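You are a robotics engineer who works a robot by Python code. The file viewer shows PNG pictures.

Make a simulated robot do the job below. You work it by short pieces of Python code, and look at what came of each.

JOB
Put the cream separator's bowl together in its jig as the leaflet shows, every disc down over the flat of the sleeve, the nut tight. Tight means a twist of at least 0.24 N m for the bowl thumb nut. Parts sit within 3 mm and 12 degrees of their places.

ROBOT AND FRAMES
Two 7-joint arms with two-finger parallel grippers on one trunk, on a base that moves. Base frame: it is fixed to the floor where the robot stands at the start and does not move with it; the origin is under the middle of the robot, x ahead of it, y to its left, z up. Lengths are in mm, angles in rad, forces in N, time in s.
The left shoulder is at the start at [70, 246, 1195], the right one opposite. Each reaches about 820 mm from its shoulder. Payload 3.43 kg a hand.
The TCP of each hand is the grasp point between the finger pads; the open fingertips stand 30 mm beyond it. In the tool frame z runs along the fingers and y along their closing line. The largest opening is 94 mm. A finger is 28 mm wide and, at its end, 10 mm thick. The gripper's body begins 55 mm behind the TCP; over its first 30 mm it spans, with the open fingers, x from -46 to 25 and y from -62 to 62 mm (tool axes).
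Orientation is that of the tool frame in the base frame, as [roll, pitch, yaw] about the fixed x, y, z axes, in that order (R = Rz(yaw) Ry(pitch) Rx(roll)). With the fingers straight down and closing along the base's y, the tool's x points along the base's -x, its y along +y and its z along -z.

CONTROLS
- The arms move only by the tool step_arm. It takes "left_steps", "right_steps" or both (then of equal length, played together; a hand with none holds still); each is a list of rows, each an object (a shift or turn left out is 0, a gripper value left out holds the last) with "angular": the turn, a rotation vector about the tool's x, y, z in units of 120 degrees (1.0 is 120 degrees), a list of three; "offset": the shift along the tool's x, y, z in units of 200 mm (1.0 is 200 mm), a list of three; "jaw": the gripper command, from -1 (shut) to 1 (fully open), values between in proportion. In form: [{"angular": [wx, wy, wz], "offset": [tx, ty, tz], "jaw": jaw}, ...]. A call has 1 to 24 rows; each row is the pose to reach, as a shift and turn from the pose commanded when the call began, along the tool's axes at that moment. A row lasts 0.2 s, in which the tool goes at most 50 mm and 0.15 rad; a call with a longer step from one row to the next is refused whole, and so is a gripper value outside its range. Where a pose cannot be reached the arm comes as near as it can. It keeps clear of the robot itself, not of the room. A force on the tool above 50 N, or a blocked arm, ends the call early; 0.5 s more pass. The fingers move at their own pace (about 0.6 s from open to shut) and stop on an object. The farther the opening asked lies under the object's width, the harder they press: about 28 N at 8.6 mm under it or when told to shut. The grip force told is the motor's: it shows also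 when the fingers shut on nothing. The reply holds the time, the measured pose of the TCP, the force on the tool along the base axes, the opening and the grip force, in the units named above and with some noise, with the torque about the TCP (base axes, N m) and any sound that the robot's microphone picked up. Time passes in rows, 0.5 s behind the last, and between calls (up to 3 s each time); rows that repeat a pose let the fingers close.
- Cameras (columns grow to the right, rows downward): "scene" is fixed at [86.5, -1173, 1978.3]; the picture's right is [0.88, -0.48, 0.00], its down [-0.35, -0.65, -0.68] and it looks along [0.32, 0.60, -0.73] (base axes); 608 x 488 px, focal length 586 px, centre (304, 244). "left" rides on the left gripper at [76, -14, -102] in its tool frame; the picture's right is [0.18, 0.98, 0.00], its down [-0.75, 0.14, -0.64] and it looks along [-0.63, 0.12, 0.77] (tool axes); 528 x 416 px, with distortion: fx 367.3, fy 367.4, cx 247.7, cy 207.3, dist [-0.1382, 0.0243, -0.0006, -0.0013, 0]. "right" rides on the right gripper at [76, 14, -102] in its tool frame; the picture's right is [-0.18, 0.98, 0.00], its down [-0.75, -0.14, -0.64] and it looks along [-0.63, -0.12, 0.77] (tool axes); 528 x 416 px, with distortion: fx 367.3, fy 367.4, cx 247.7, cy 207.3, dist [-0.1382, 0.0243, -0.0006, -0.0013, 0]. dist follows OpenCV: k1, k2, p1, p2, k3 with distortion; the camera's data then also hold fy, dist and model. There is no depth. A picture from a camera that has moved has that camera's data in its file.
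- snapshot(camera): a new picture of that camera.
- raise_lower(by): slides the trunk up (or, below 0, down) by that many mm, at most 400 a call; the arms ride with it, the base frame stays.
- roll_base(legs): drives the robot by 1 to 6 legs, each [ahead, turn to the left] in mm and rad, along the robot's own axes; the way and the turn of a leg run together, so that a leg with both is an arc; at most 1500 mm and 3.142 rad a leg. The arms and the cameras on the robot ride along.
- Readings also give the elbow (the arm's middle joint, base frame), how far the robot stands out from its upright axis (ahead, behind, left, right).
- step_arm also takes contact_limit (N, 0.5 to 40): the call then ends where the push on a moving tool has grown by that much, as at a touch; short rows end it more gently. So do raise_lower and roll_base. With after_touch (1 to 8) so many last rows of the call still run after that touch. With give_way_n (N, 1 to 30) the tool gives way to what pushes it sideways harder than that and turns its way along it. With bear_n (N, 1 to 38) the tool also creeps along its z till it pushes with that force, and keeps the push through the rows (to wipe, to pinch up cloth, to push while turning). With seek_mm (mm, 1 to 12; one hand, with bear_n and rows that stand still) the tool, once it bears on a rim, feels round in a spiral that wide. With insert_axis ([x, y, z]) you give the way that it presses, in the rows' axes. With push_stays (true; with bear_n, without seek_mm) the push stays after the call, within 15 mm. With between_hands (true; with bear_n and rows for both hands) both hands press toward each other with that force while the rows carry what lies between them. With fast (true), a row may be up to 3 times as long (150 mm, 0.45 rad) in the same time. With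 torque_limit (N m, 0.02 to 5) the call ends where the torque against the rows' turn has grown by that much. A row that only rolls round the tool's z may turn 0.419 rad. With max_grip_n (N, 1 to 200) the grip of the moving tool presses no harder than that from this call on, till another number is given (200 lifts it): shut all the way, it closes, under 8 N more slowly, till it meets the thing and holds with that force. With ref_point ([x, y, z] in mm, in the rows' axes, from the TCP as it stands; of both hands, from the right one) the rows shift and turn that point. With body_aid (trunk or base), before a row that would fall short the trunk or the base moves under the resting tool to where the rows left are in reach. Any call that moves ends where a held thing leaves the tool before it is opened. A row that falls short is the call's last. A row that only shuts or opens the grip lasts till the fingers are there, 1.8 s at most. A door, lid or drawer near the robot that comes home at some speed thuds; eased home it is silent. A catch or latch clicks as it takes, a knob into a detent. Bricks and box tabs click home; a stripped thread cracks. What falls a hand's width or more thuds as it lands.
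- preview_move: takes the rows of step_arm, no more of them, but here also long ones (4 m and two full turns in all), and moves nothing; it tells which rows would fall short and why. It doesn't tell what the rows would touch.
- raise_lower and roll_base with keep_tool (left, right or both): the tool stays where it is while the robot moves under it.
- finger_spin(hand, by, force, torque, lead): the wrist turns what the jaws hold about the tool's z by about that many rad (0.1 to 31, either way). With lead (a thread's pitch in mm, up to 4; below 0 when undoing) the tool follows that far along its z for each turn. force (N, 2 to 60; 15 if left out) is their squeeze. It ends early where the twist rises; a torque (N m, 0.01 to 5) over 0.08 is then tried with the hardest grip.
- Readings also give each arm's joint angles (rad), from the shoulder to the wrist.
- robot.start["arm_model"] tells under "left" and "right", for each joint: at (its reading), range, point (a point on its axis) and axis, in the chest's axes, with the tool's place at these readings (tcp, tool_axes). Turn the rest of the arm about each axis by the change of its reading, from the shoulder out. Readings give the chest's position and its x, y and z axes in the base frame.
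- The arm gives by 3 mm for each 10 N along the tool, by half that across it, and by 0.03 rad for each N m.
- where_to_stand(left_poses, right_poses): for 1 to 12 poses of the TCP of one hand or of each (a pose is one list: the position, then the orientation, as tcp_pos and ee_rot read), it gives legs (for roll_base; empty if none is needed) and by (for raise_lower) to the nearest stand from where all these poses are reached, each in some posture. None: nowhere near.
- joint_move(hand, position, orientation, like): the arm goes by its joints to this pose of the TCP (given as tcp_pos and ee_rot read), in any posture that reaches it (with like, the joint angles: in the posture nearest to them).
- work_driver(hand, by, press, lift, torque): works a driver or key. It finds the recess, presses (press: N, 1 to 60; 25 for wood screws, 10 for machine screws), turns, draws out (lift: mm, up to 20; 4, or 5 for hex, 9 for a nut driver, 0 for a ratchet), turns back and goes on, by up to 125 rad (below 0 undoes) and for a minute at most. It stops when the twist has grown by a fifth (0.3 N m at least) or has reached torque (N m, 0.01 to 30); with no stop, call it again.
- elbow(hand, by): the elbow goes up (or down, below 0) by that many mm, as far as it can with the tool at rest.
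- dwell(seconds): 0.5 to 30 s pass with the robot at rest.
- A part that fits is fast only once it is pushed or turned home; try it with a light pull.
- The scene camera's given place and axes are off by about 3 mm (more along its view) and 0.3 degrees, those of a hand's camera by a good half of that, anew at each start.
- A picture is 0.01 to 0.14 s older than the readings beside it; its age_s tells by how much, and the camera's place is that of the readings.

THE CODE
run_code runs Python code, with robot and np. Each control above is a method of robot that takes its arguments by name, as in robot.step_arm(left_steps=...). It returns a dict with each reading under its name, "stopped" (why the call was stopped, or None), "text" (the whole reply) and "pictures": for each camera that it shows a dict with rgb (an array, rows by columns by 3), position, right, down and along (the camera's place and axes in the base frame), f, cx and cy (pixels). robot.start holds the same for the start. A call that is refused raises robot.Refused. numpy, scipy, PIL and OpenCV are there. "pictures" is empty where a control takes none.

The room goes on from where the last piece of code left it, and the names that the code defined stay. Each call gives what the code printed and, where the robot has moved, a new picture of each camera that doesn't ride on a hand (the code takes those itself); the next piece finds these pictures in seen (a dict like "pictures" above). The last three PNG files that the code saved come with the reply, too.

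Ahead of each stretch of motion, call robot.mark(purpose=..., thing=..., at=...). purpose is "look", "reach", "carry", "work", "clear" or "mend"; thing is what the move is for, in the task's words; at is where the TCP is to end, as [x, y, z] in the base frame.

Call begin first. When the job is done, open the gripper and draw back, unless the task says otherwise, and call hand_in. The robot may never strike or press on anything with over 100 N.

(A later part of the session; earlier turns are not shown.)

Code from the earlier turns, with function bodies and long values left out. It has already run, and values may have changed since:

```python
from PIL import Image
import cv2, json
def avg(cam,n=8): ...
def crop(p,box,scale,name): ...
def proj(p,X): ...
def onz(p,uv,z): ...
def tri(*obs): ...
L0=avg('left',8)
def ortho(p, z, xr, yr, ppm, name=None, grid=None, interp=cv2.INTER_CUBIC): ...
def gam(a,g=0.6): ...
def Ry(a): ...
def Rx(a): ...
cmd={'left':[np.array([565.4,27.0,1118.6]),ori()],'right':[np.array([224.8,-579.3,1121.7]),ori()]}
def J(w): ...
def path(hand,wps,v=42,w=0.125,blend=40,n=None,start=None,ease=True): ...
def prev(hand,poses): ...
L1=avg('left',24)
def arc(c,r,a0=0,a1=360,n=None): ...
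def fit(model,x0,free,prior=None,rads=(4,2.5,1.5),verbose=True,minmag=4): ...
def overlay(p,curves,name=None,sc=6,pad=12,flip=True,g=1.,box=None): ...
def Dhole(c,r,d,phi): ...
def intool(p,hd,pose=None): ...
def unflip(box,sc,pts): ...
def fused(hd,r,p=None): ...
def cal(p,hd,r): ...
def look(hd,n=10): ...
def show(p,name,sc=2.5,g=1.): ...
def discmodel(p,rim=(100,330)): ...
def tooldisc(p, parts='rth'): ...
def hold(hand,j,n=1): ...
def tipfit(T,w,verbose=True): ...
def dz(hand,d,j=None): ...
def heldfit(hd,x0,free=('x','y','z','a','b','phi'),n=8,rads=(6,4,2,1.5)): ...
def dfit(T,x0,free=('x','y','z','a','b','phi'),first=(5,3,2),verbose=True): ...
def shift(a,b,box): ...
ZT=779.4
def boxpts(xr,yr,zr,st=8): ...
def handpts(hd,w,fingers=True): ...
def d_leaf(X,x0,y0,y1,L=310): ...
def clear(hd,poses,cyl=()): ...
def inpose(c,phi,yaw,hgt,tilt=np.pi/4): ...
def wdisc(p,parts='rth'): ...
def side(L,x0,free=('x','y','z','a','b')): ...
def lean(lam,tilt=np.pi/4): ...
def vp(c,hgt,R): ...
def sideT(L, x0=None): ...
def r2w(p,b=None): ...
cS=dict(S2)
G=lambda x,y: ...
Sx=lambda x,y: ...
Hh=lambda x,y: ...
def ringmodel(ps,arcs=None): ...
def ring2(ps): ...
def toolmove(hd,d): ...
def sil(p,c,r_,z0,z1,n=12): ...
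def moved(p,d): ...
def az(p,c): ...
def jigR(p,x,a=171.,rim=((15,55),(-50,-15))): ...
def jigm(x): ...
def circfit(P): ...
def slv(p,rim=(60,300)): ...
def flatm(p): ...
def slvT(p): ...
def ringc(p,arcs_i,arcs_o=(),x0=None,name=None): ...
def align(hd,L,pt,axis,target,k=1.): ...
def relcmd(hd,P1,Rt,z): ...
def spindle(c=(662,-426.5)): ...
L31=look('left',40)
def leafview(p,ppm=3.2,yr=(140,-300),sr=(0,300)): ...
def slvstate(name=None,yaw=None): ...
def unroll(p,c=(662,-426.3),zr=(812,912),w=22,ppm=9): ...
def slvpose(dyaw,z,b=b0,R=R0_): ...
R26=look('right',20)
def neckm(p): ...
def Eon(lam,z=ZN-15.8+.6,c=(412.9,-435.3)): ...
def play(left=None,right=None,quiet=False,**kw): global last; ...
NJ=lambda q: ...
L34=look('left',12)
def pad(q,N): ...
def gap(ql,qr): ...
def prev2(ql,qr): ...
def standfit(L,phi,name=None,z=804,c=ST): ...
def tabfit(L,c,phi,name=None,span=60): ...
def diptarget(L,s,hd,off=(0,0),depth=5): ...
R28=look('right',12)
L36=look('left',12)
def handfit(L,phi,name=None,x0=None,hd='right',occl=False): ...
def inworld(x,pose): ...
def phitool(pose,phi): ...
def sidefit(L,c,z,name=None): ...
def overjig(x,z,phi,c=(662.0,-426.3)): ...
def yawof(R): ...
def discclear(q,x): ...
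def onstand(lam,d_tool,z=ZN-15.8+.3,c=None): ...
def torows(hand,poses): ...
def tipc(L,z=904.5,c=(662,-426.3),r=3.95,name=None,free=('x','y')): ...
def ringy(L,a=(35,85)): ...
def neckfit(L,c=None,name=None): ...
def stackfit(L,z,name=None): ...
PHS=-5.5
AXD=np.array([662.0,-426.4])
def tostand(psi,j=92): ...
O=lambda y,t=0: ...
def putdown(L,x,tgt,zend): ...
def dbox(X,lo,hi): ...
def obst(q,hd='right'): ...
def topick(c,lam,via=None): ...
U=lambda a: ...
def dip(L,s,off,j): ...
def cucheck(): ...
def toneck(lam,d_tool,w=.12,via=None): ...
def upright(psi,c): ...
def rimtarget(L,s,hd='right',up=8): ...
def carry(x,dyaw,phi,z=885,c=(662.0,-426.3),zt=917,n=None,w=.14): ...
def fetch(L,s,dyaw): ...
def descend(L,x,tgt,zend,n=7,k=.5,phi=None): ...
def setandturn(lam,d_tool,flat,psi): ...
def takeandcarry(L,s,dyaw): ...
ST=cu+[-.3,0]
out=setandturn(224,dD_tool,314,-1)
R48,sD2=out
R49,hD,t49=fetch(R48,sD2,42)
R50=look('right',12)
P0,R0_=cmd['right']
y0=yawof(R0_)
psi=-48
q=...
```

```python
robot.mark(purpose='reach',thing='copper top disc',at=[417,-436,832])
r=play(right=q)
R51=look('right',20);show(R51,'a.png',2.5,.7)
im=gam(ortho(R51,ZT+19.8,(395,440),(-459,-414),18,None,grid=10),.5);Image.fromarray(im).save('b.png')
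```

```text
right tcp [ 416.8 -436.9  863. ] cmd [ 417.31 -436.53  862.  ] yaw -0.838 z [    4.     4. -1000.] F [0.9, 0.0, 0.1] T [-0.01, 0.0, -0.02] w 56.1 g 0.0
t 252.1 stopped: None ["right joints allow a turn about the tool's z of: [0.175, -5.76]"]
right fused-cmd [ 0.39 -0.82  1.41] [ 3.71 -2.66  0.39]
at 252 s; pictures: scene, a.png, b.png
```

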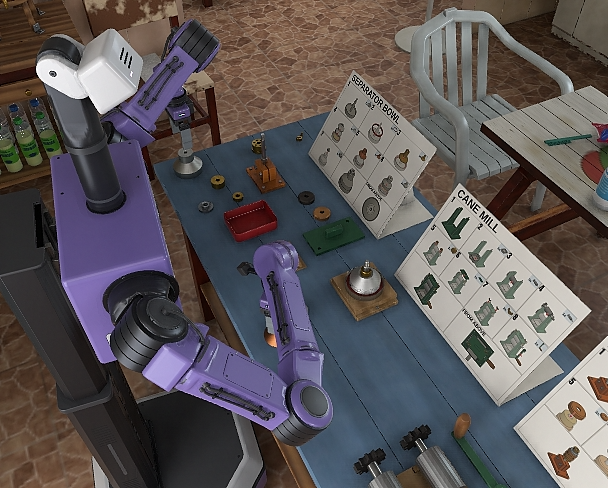

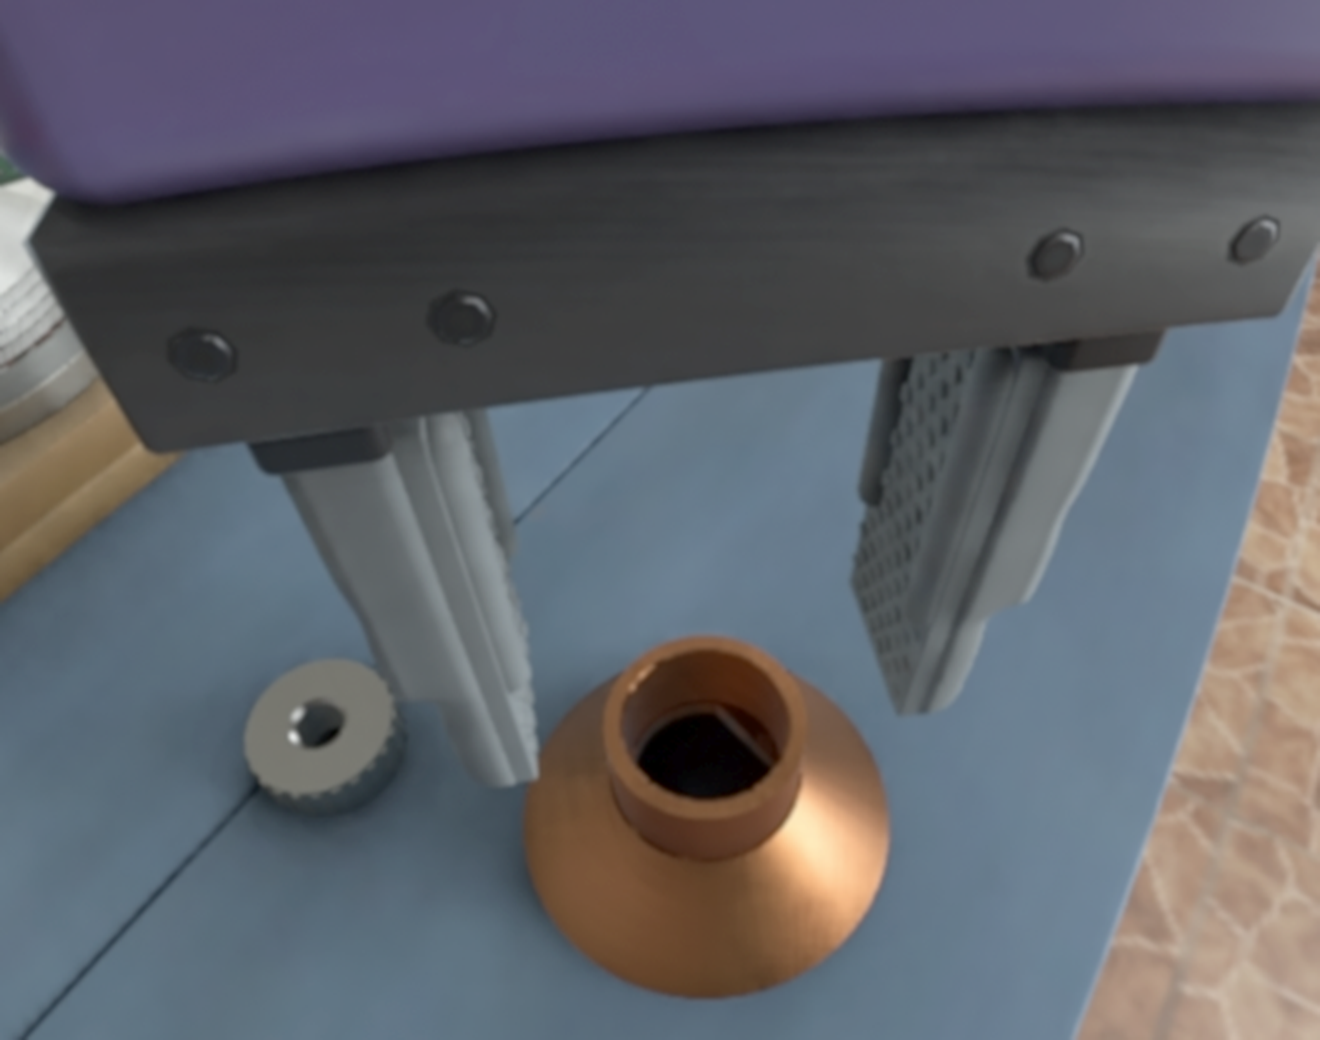

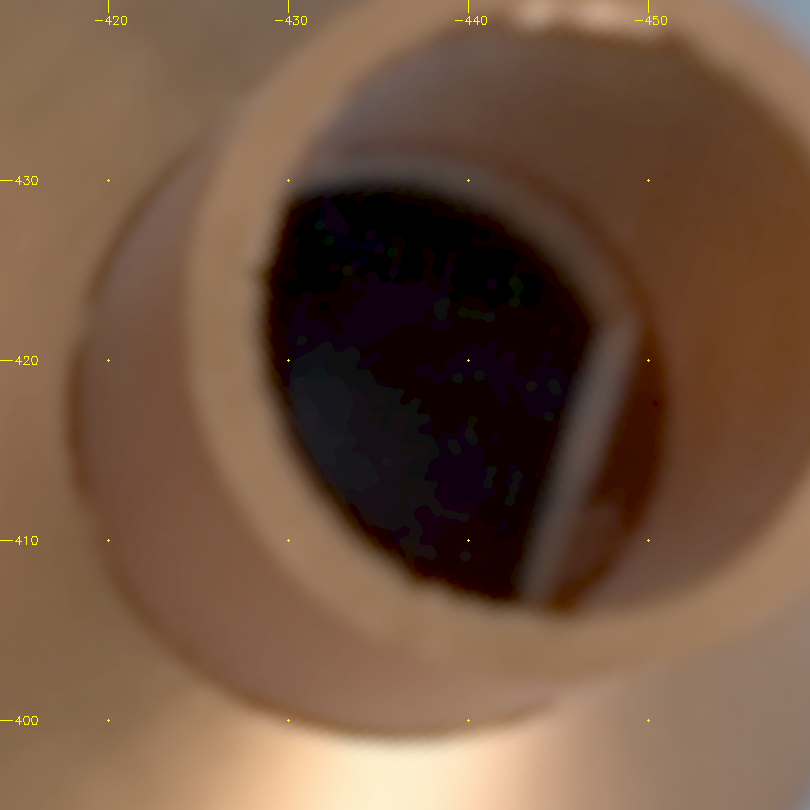

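```python
def cum(p,tool=False,flat=True):
    def m(x):
        R=Rx(np.radians(x.get('a',0)))@Ry(np.radians(x.get('b',0)));o=np.array([x['x'],x['y'],x['z']]);T=lambda X:X@R.T+o;s=-1 if tool else 1
        l=x['lam'];out=[(p,T(arc((0,0,0),x['r'],l-x.get('sp',100),l+x.get('sp',100),60))),(p,T(arc((0,0,s*x['H']),x['ro'],l+125,l+235,24)),dict(minmag=2)),(p,T(arc((0,0,s*x['H']),x['ro'],l-55,l+55,24)),dict(minmag=2)),(p,T(arc((0,0,s*x['H']),x['ri'],l-65,l+65,30)),dict(minmag=2))]
        if flat:
            a,b=Dhole((0,0,s*15.8),14.2,x['d'],x['phi']);out.append((p,T(b[1:-1]),dict(minmag=1.5,rad=1.5)))
        return out
    return m
x0=dict(x=417.3,y=-436.5,z=780,r=38.5,H=40,ro=18,ri=15,d=10.7,phi=-107.3,lam=132)
xc=fit(cum(R51,flat=False),x0,['x','y','H','ro','ri','r'],rads=(4,2,1.5))
xc=fit(cum(R51),xc,['x','y','H','ro','ri','r','d','phi'],rads=(2,1.5))
overlay(R51,[c[1] for c in cum(R51)(xc)],'a.png',6,10,g=.6);
```

```text
{'x': 417.04, 'y': -436.04, 'H': 39.08, 'ro': 18.0, 'ri': 14.66, 'r': 38.47} rms 0.20 n 136
{'x': 417.05, 'y': -436.04, 'H': 39.08, 'ro': 18.0, 'ri': 14.66, 'r': 38.47, 'd': 10.77, 'phi': -106.51} rms 0.20 n 148
at 252 s; pictures: a.png
```

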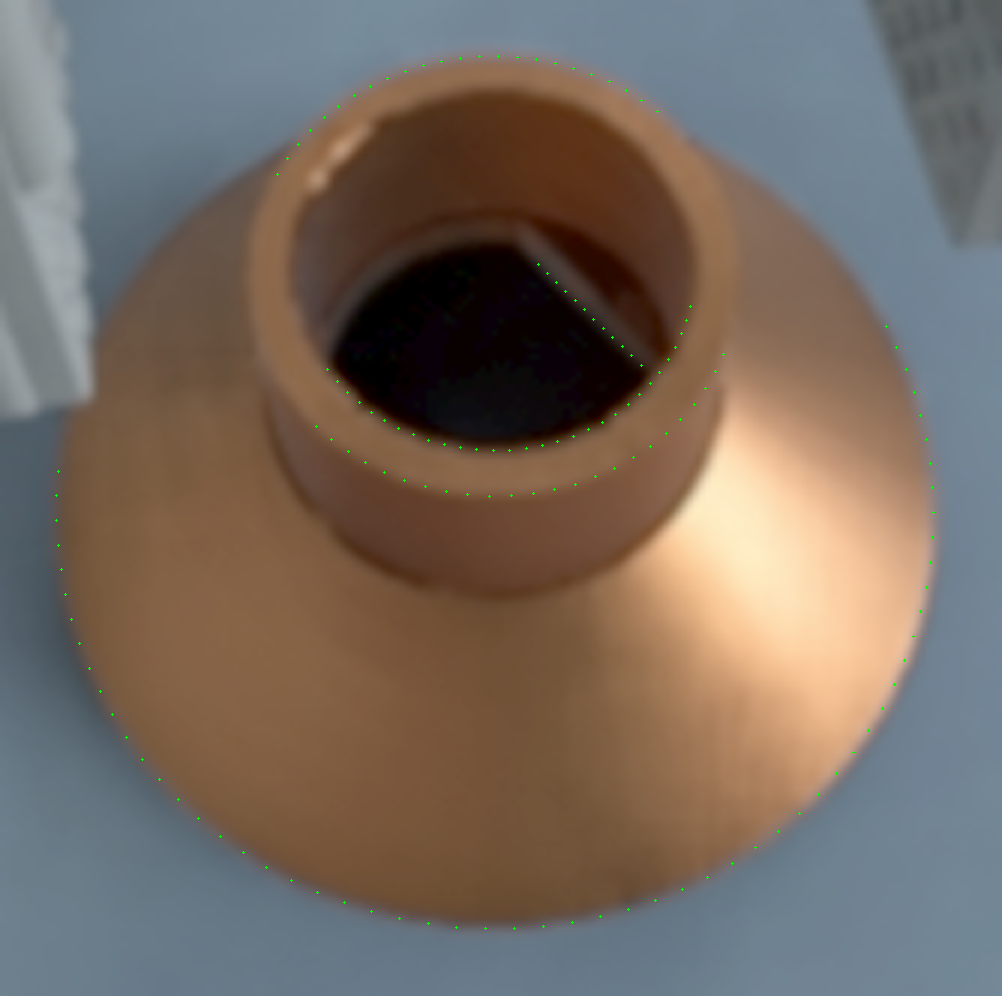

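```python
P0,Rg=cmd['right'];Pn=R51['pose'][0];Pg=P0+np.array([xc['x'],xc['y'],833.2])-Pn+(Pn-P0)*.5
q=path('right',[(Pg,Rg,J(48))],v=13)+[(Pg,Rg,J(42)),(Pg,Rg,J(22))]
r=play(right=q)
R52=look('right',16);T=intool(R52,'right')
def cuhand(L,x0,name=None):
    T=intool(L,'right')
    x=fit(cum(T,True,False),x0,['x','y','z'],rads=(4,2,1.5),verbose=False)
    x=fit(cum(T,True),x,['x','y','z','a','b','phi'],rads=(2,1.5,1.5))
    if name: overlay(T,[c[1] for c in cum(T,True)(x)],name,5,10,g=.6)
    return x
hCu=cuhand(R52,dict(xc,x=0,y=0,z=53,a=0,b=0,lam=10,sp=70,phi=phitool(R52['pose'],-106.5)),'a.png');print(inworld(hCu,R52['pose']))
```

```text
right tcp [ 417.5 -435.6  832.7] cmd [ 416.85 -435.63  832.49] yaw -0.837 z [    0.     0. -1000.] F [-0.3, 0.0, 0.4] T [-0.04, 0.06, 0.01] w 33.6 g 28.5
t 254.2 stopped: None ["right joints allow a turn about the tool's z of: [0.175, -5.76]"]
right fused-cmd [ 0.93 -1.01  0.63] [ 0.78 -0.35  1.39]
{'x': 1.1, 'y': 0.22, 'z': 52.8, 'a': -0.02, 'b': 0.14, 'phi': -119.68} rms 0.23 n 146
(array([ 417.22, -435.63,  780.33]), array([ 0., -0.,  1.]), np.float64(-108.24267868778873))
at 254 s; pictures: scene, a.png
```

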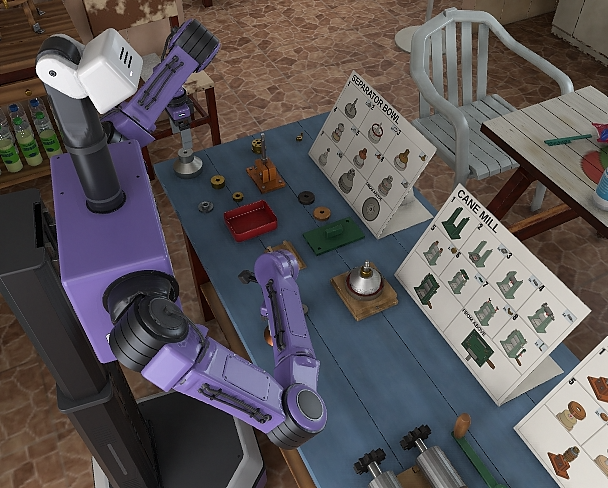

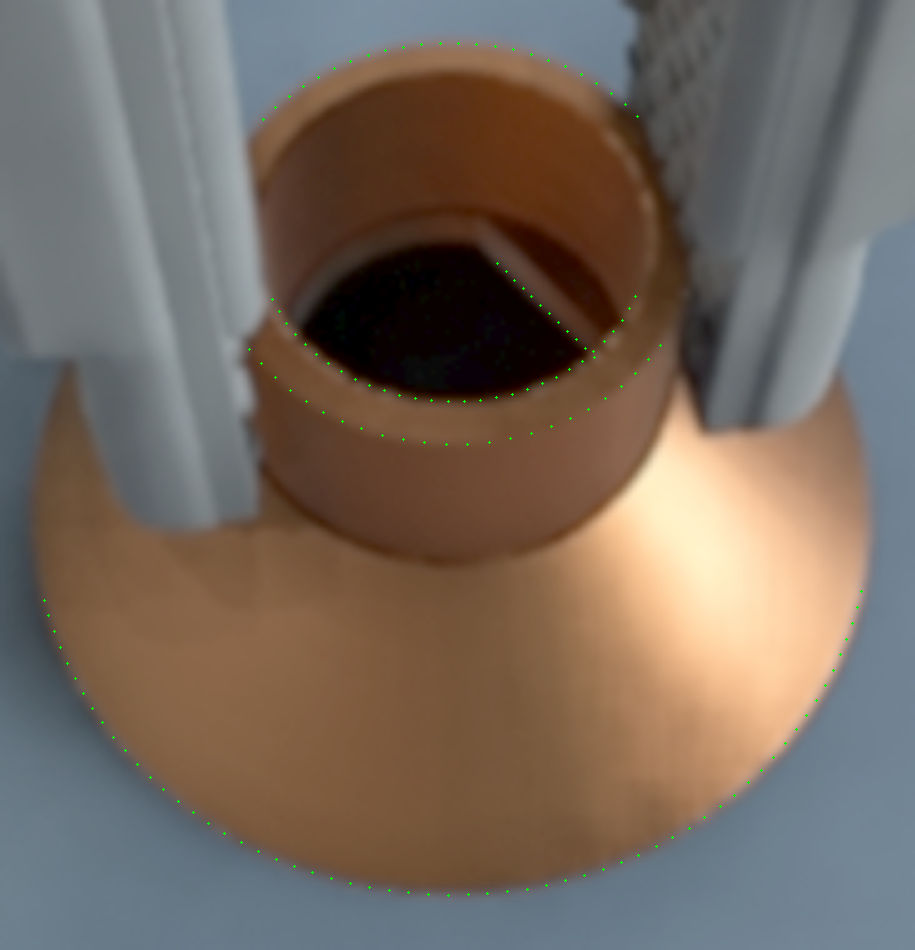

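```python
L40=look('left',20)
S2=dict(cS);S2['rgb']=avg('scene',20)['rgb']
u=np.array([527-731/2.5+.3,415-784/2.5+.3])
print(onz(L40,u,ZT+68))
crop(S2,(168,138,212,186),16,'b.png')
def hoodm(p,tool=False):
    def m(x):
        R=Rx(np.radians(x.get('a',0)))@Ry(np.radians(x.get('b',0)));o=np.array([x['x'],x['y'],x['z']]);T=lambda X:X@R.T+o;s=1 if tool else -1   # origin: middle of the top face
        l=x['lam'];out=[(p,T(arc((0,0,0),x['rn'],l+125,l+235,30))),(p,T(arc((0,0,0),x['rh'],l-70,l+70,16)),dict(rad=2)),(p,T(arc((0,0,s*x['hs']),x['R'],l+x['s0'],l+x['s1'],24))),(p,T(arc((0,0,s*x['hs']),x['R'],l-x['s1'],l-x['s0'],24))),(p,T(arc((0,0,0),x['rn'],l-55,l+55,30)),dict(minmag=1.5,rad=2))]
        return out
    return m
c=onz(L40,u,ZT+68)[0]
x0=dict(x=c[0],y=c[1],z=ZT+68,rn=24,rh=6.5,R=46,hs=48,lam=180,s0=45,s1=125)
overlay(L40,[c[1] for c in hoodm(L40)(x0)],'a.png',5,15,g=.7);
```

```text
left fused-cmd [-0.06 -1.34 -1.22] [-3.66  1.33 -1.56]
[[441.   246.08 847.4 ]]
at 254 s; pictures: b.png, a.png
```

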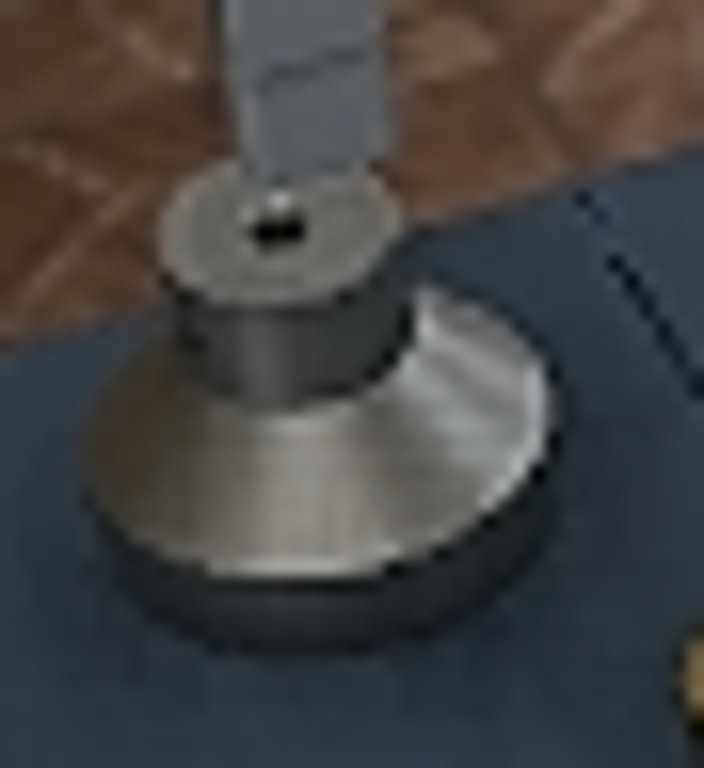

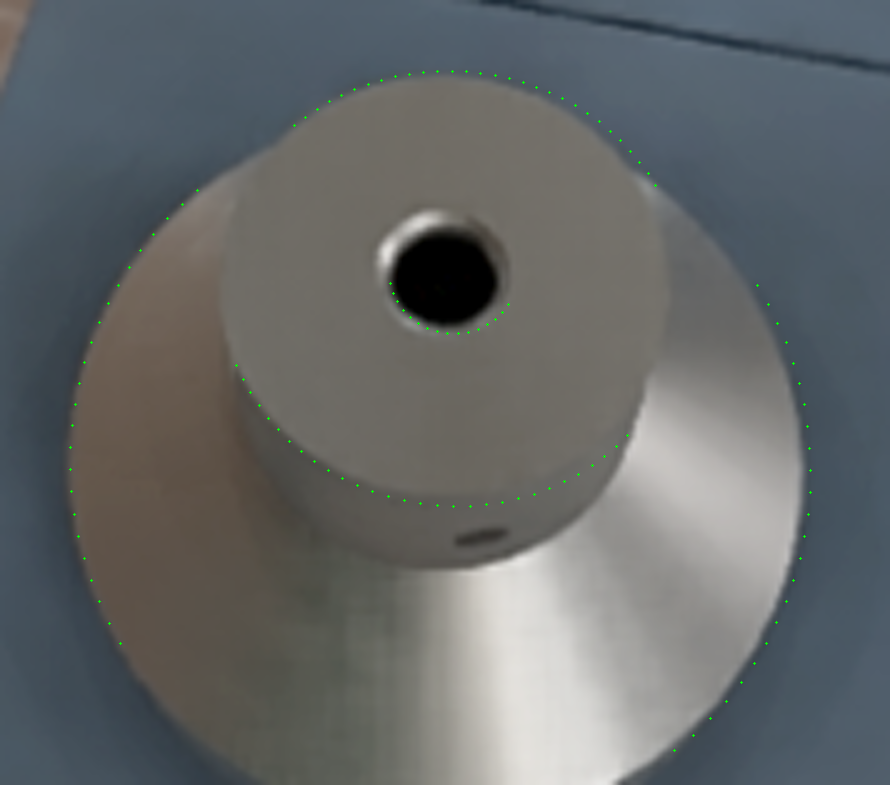

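```python
xh=fit(hoodm(L40),dict(x0,rh=7),['x','y','rn','rh','R','hs'],rads=(4,2.5,1.5))
uc=proj(L40,np.array([[xh['x'],xh['y'],xh['z']]]))[0]
print(tri((L40,uc),(S2,np.array([185.06,152.0]))))
def jun(p):
    return lambda x:[(p,arc((x['x'],x['y'],x['z']-x['hn']),x['rn'],140,225,24),dict(minmag=2))]
xh=fit(jun(L40),dict(xh,hn=24),['hn'],rads=(5,3,2))
cur=[c[1] for c in hoodm(L40)(xh)]+[jun(L40)(xh)[0][1]]
overlay(L40,cur,'a.png',5,15,g=.7)
overlay(S2,[arc((xh['x'],xh['y'],z),r_) for z,r_ in ((xh['z'],xh['rn']),(xh['z']-xh['hn'],xh['rn']),(xh['z']-xh['hs'],xh['R']),(ZT,xh['R']))],'b.png',16,6,g=.7);
```

```text
{'x': 441.02, 'y': 246.86, 'rn': 23.2, 'rh': 5.94, 'R': 45.78, 'hs': 49.58} rms 0.30 n 121
(array([441.76, 246.93, 851.39]), [4.588962596959686, 0.7493058753118856])
{'hn': 26.17} rms 0.40 n 21
at 254 s; pictures: a.png, b.png
```

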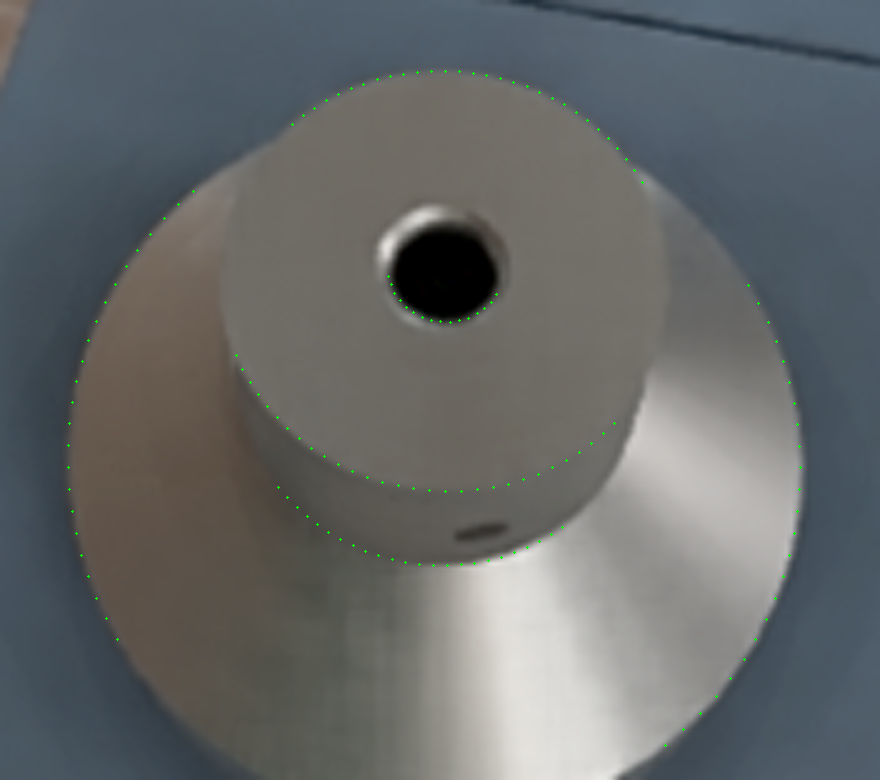

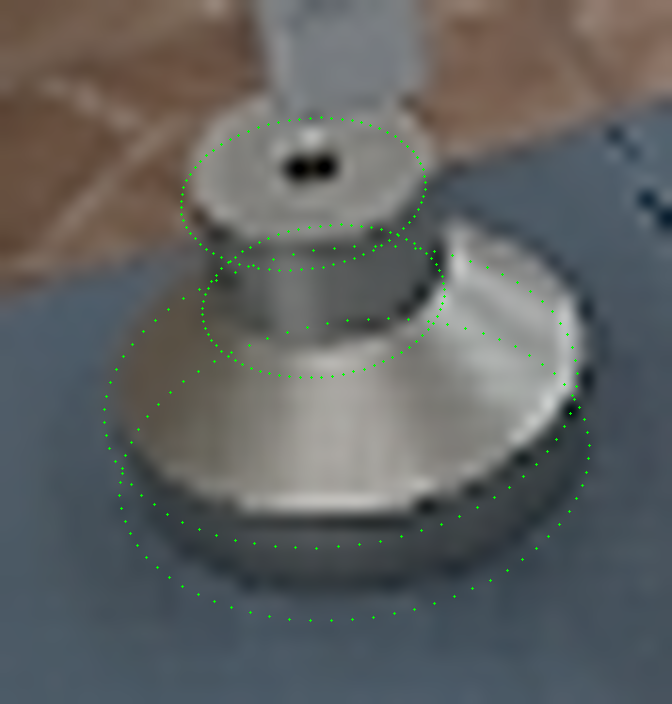

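```python
hCu['phi']=(hCu['phi']+phitool(R52['pose'],-106.8))/2
qr=carry(hCu,102,PHS,z=867,c=AXD+[-.2,.8],n=17);discclear(qr,hCu)
P0,RH=cmd['left'];Pn=L40['pose'][0];Pg=P0+np.array([xh['x'],xh['y'],847.4+10])-Pn+(Pn-P0)*.5
ql=path('left',[(np.r_[Pg[:2],885],RH,J(70)),(Pg,RH,J(60))],v=14,blend=10)+[(Pg,RH,J(52)),(Pg,RH,J(44)),(Pg,RH,J(32))]
prev2(ql,qr)
robot.mark(purpose='carry',thing='copper top disc',at=[662,-426,898])
r=play(left=ql,right=qr)
R53=look('right',16);hCu2=cuhand(R53,hCu,'a.png');print(inworld(hCu2,R53['pose']),inworld(hCu,R53['pose']))
t53=tipc(R53,c=(662.2,-426.3),z=904.8,name='b.png')
L41=look('left',16);show(L41,'c.png',2,.8)
```

```text
[[246. 246. 237. 220. 201. 183. 164. 145. 123.  99.  75.  51.  27.   5.   1.   1.   1.]
 [792. 813. 835. 851. 866. 881. 896. 911. 919. 920. 921. 922. 922. 916. 893. 875. 867.]
 [  2.   2.   8.  25.  44.  62.  81. 100. 122. 146. 170. 194. 218. 240. 245. 245. 245.]]
every row is in reach
left tcp [442.7 246.6 856.9] cmd [441.04 247.53 858.01] yaw -0.002 z [   -1.    -1. -1000.] F [0.3, 0.5, -0.5] T [-0.05, 0.05, -0.04] w 43.8 g 27.4
right tcp [ 663.3 -426.9  921.4] cmd [ 662.53 -424.94  919.81] yaw 0.946 z [    3.     8. -1000.] F [-0.1, 0.0, 0.3] T [-0.04, 0.03, -0.01] w 33.6 g 27.8
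t 258.1 stopped: None ["left joints allow a turn about the tool's z of: [1.571, -4.363]", "right joints allow a turn about the tool's z of: [2.443, -3.316]"]
right fused-cmd [ 1.5  -1.3   1.13] [ 3.6  -0.37  2.92]
{'x': 1.06, 'y': 0.22, 'z': 52.63, 'a': -0.04, 'b': -0.02, 'phi': -125.34} rms 0.59 n 141
(array([ 663.34, -426.68,  868.3 ]), array([-0.  , -0.01,  1.  ]), np.float64(-0.3968887210317797)) (array([ 663.32, -426.71,  868.13]), array([-0., -0.,  1.]), np.float64(-5.332904594486354))
{'x': 662.86, 'y': -425.79} rms 0.43 n 33
left fused-cmd [ 1.   -0.72 -0.4 ] [-0.4   0.7  -1.62]
at 258 s; pictures: scene, a.png, b.png, c.png
```

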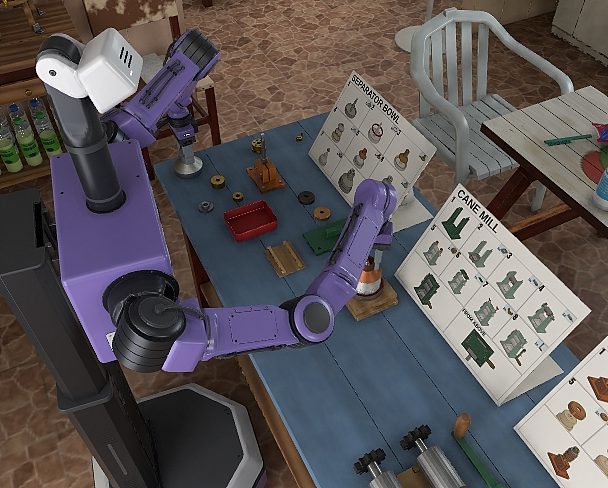

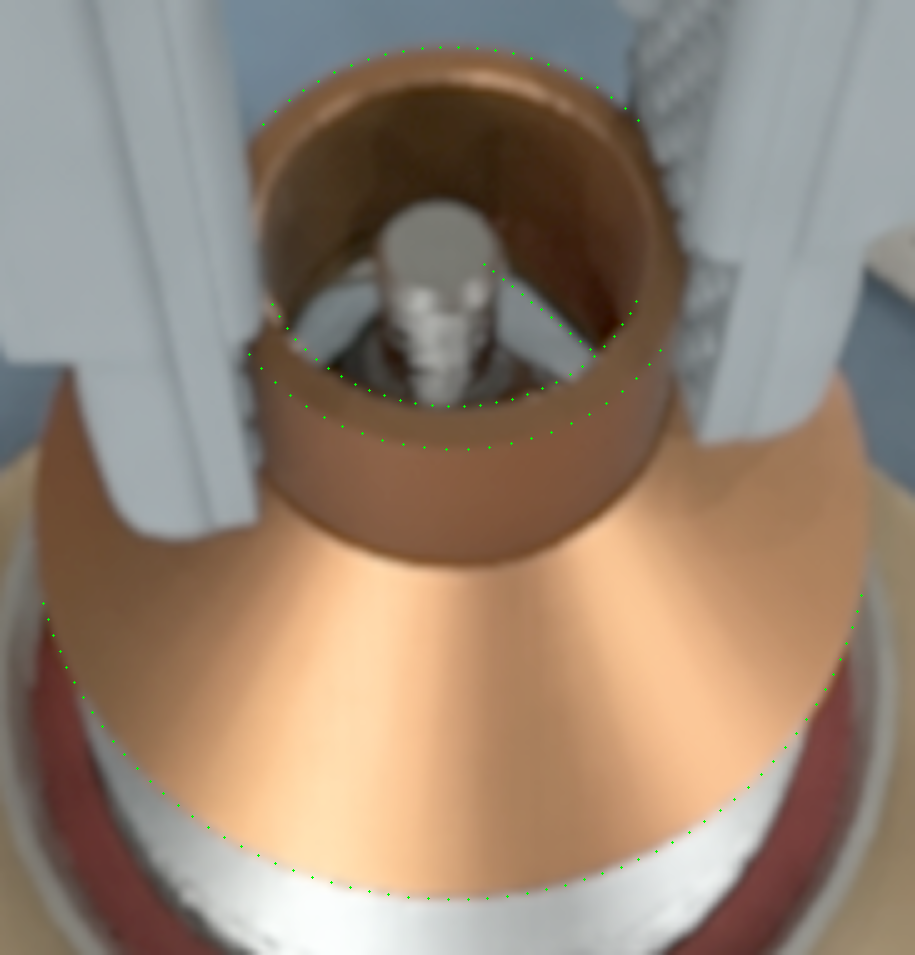

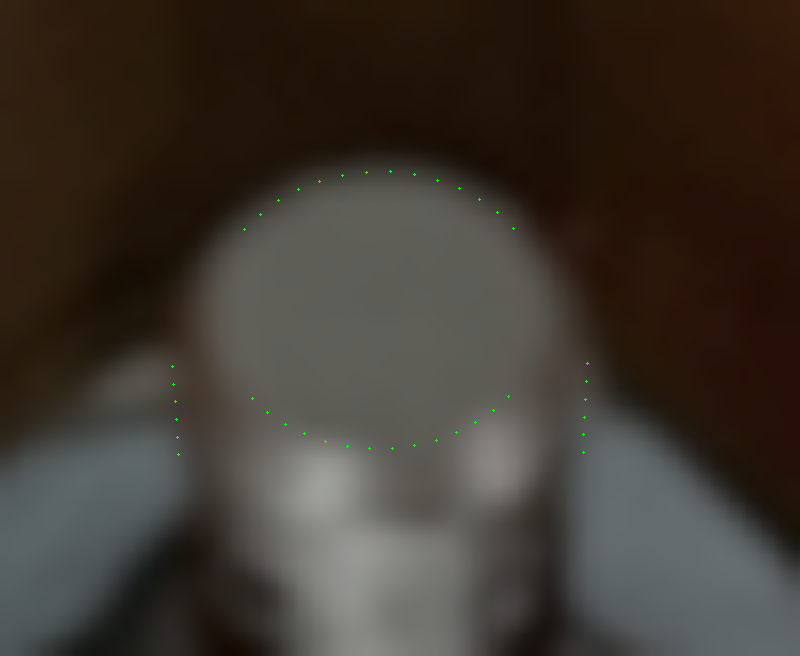

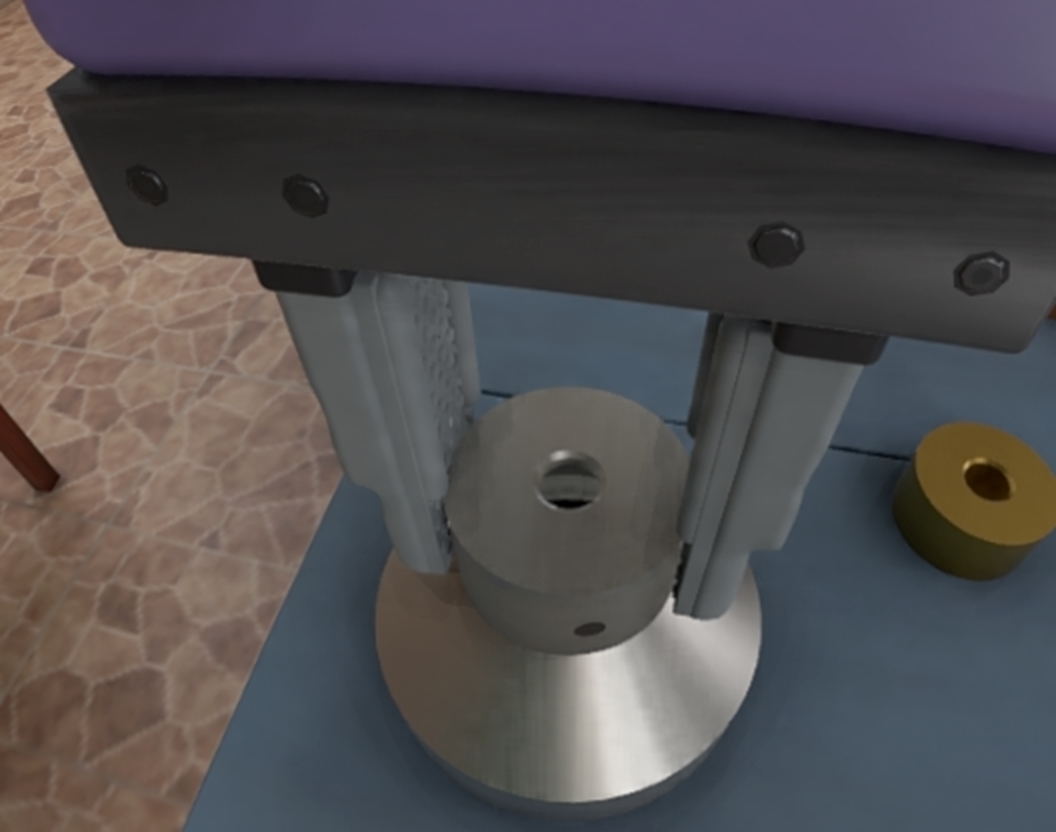

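```python
q=descend(R53,hCu,t53[:2],841.5,n=6)
r=play(right=q,contact_limit=3.5)
R54=look('right',12);show(R54,'a.png',2,.8);x=cuhand(R54,hCu);print(inworld(x,R54['pose']))
```

```text
shift [0.29 0.33 0.  ] flat -5.332904594486354
!!! ended early
right tcp [ 664.1 -424.7  895.2] cmd [ 663.34 -425.    896.06] yaw 0.944 z [    2.     6. -1000.] F [-0.2, -0.3, 0.2] T [-0.04, -0.02, -0.01] w 33.6 g 28.1
t 260.2 stopped: stopped in row 6 (right hand): the force on the tool changed by as much as was asked; the commanded pose now lies on the row's line, as far along as the tool got ["right joints allow a turn about the tool's z of: [2.618, -3.316]", "stopped in row 6 (right hand): the force on the tool changed by as much as was asked; the commanded pose now lies on the row's line, as far along as the tool got"]
right fused-cmd [ 0.39 -0.05  0.51] [-0.83 -0.13 -0.09]
{'x': 1.06, 'y': 0.34, 'z': 52.64, 'a': -0.09, 'b': -0.11, 'phi': -119.06} rms 0.56 n 125
(array([ 662.92, -425.47,  843.93]), array([-0.  , -0.01,  1.  ]), np.float64(-6.829058935904642))
at 260 s; pictures: scene, a.png
```

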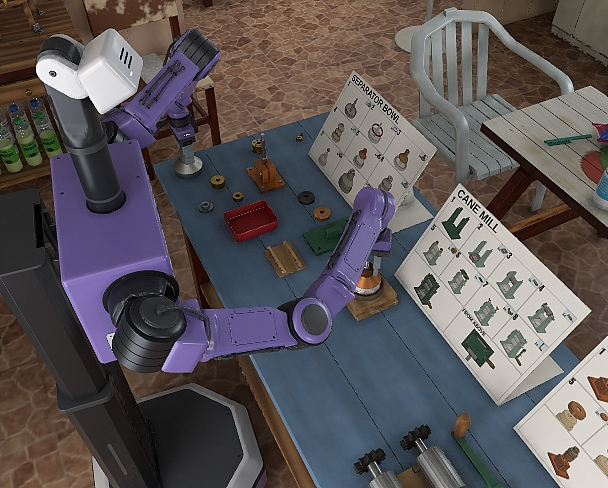

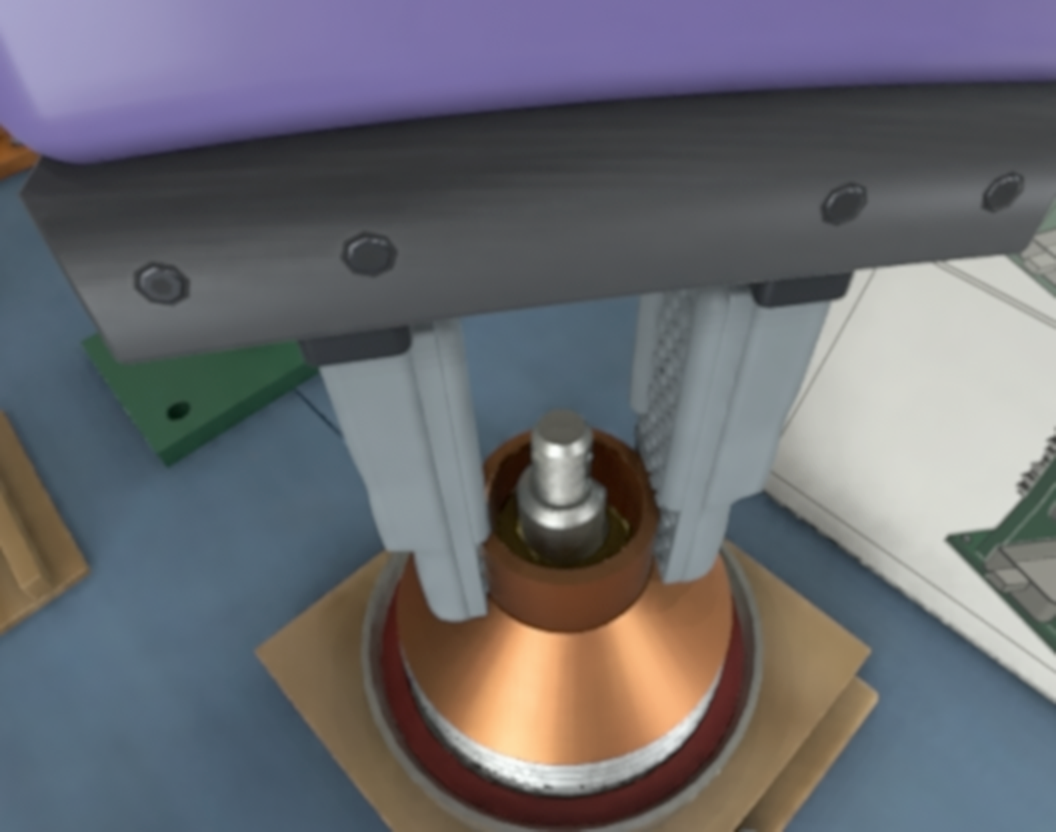

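```python
obs=[(R51,(320,727)),(R28,(210,688)),(R26,(1221,775))]
obs=[(p,np.array([527-u/2.5+.3,415-v/2.5+.3])) for p,(u,v) in obs]+[(L36,np.array([527-300/2+.25,415-471/2+.25]))]
print(tri(*obs))
def nutm(p,lam=None):
    def m(x):
        d=p['position'][:2]-[x['x'],x['y']];l=np.degrees(np.arctan2(d[1],d[0]))
        return [(p,arc((x['x'],x['y'],x['z']),x['r'],l+115,l+245,30)),(p,arc((x['x'],x['y'],x['z']),x['r'],l-70,l+70,30))]
    return m
mm=lambda x:sum([nutm(p)(x) for p in (R51,R26,L36,L34)],[])
xN=fit(mm,dict(x=496.5,y=-400,z=ZT+13,r=16.5),['x','y','z','r'],rads=(4,2.5,1.5))
Image.fromarray(np.hstack([cv2.resize(overlay(p,[c[1] for c in nutm(p)(xN)],None,6,14,g=.8),(480,420)) for p in (R51,R26,L36)])).save('a.png')
def hoodhand(L,x0,name=None):
    T=intool(L,'left')
    x=fit(hoodm(T,True),x0,['x','y','z'],rads=(4,2.5),verbose=False)
    x=fit(hoodm(T,True),x,['x','y','z','a','b'],rads=(2,1.5),prior=dict(a=(0,.5),b=(0,.5)))
    if name: overlay(T,[c[1] for c in hoodm(T,True)(x)],name,4.5,10,g=.7)
    return x
hH=hoodhand(L41,dict(xh,x=0,y=0,z=10,a=0,b=0,lam=-10,s0=5,s1=80),'b.png');print(inworld(dict(hH,phi=0),L41['pose']))
```

```text
(array([ 493.72, -403.53,  792.45]), [1.138708397319192, 0.17906241755599211, 0.8157550846225301, 1.045454615530038])
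{'x': 493.91, 'y': -403.56, 'z': 792.82, 'r': 16.18} rms 0.58 n 200
{'x': 0.35, 'y': 0.3, 'z': 9.3, 'a': 0.14, 'b': -0.2} rms 0.41 n 123
(array([441.69, 247.1 , 848.31]), array([-0.,  0.,  1.]), np.float64(179.90790673160186))
at 260 s; pictures: a.png, b.png
```

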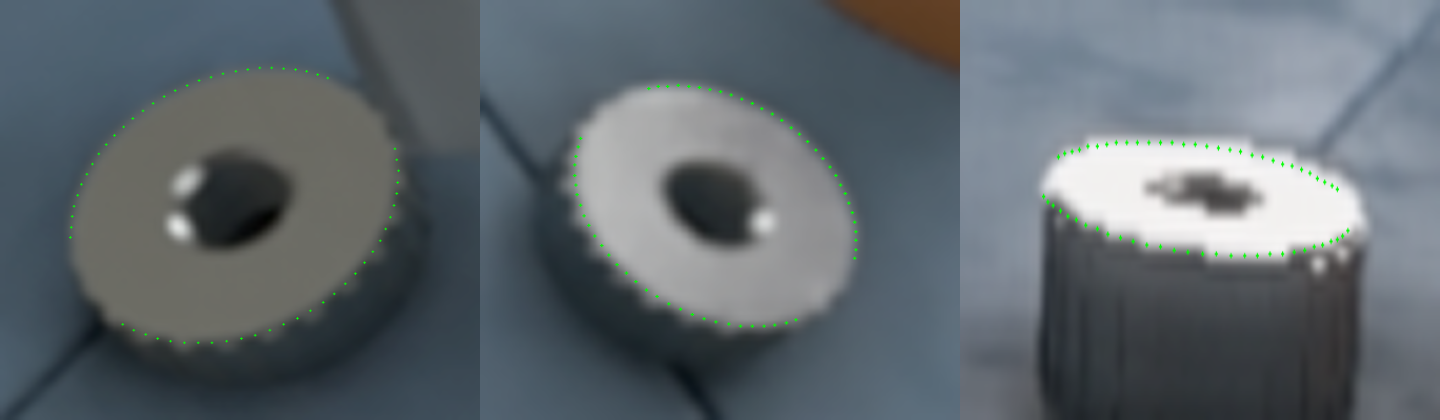

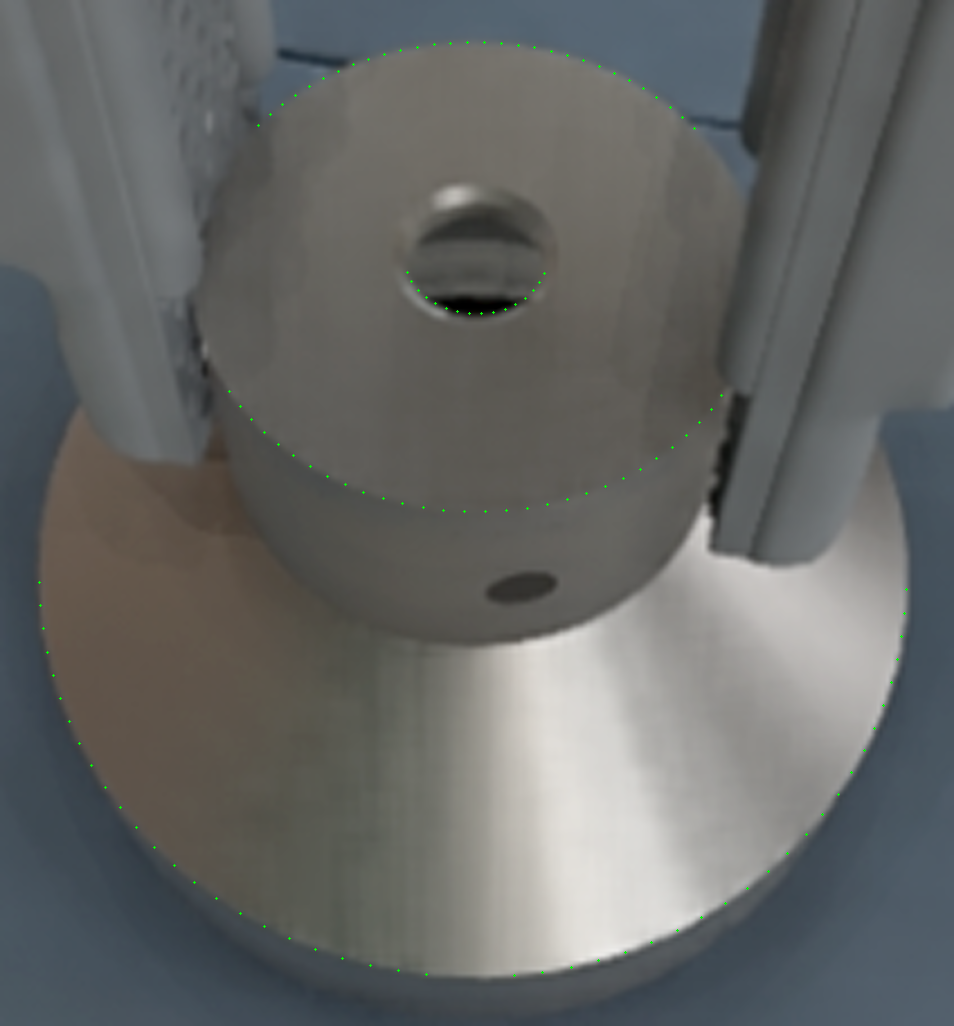

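```python
cands={k:v for k,v in globals().items() if isinstance(v,dict) and 'rgb' in v and 'position' in v}
def leafpt(y,s): return np.array([803+s*.5,y,ZT+s*.866])
def best(y,s):
    o=[]
    for k,p in cands.items():
        X=np.array([leafpt(y,s),leafpt(y+10,s),leafpt(y,s+10)])
        dd=(X[0]-p['position'])
        if dd@p['along']<.6*np.linalg.norm(dd): continue
        u=proj(p,X);H_,W_=p['rgb'].shape[:2]
        if not(5<u[0,0]<W_-5 and 5<u[0,1]<(H_-5 if 'dist' not in p else 290)): continue
        a,b=u[1]-u[0],u[2]-u[0];o.append((round(min(np.linalg.norm(a),np.linalg.norm(b)),1),k))
    return sorted(o)[::-1][:5]
for nm,y,s in (('1',53,235),('4',54,158),('3',-223,235),('6',-223,145),('7',54,55)): print(nm,best(y,s))
def tile(p,y,s,h=42,ppm=6): return gam(leafview(p,ppm,(y+h,y-h),(s-h,s+h)),.9)[:500,:500]
Image.fromarray(np.vstack([np.hstack([tile(L1,53,228),tile(L1,54,140),tile(L31,-223,228)]),np.hstack([tile(L31,-223,132),tile(L0,54,140),tile(L0,54,50)])])).save('a.png')
```

```text
1 [(np.float64(10.5), 'cL1'), (np.float64(10.5), 'L1'), (np.float64(6.4), 'L20'), (np.float64(3.2), 'R37'), (np.float64(2.5), 'cS')]
4 [(np.float64(10.8), 'cL1'), (np.float64(10.8), 'L1'), (np.float64(7.6), 'L2'), (np.float64(7.5), 'cL2'), (np.float64(7.4), 'cL0')]
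3 [(np.float64(3.0), 'cS'), (np.float64(3.0), 'S2'), (np.float64(3.0), 'S1'), (np.float64(3.0), 'S0'), (np.float64(3.0), 'S')]
6 [(np.float64(7.3), 'cL0'), (np.float64(7.3), 'L0'), (np.float64(6.4), 'L31'), (np.float64(6.4), 'L30'), (np.float64(6.4), 'L23')]
7 [(np.float64(7.4), 'cL2'), (np.float64(7.4), 'L2'), (np.float64(6.7), 'cL0'), (np.float64(6.7), 'L0'), (np.float64(5.6), 'cR1')]
at 260 s; pictures: a.png
```

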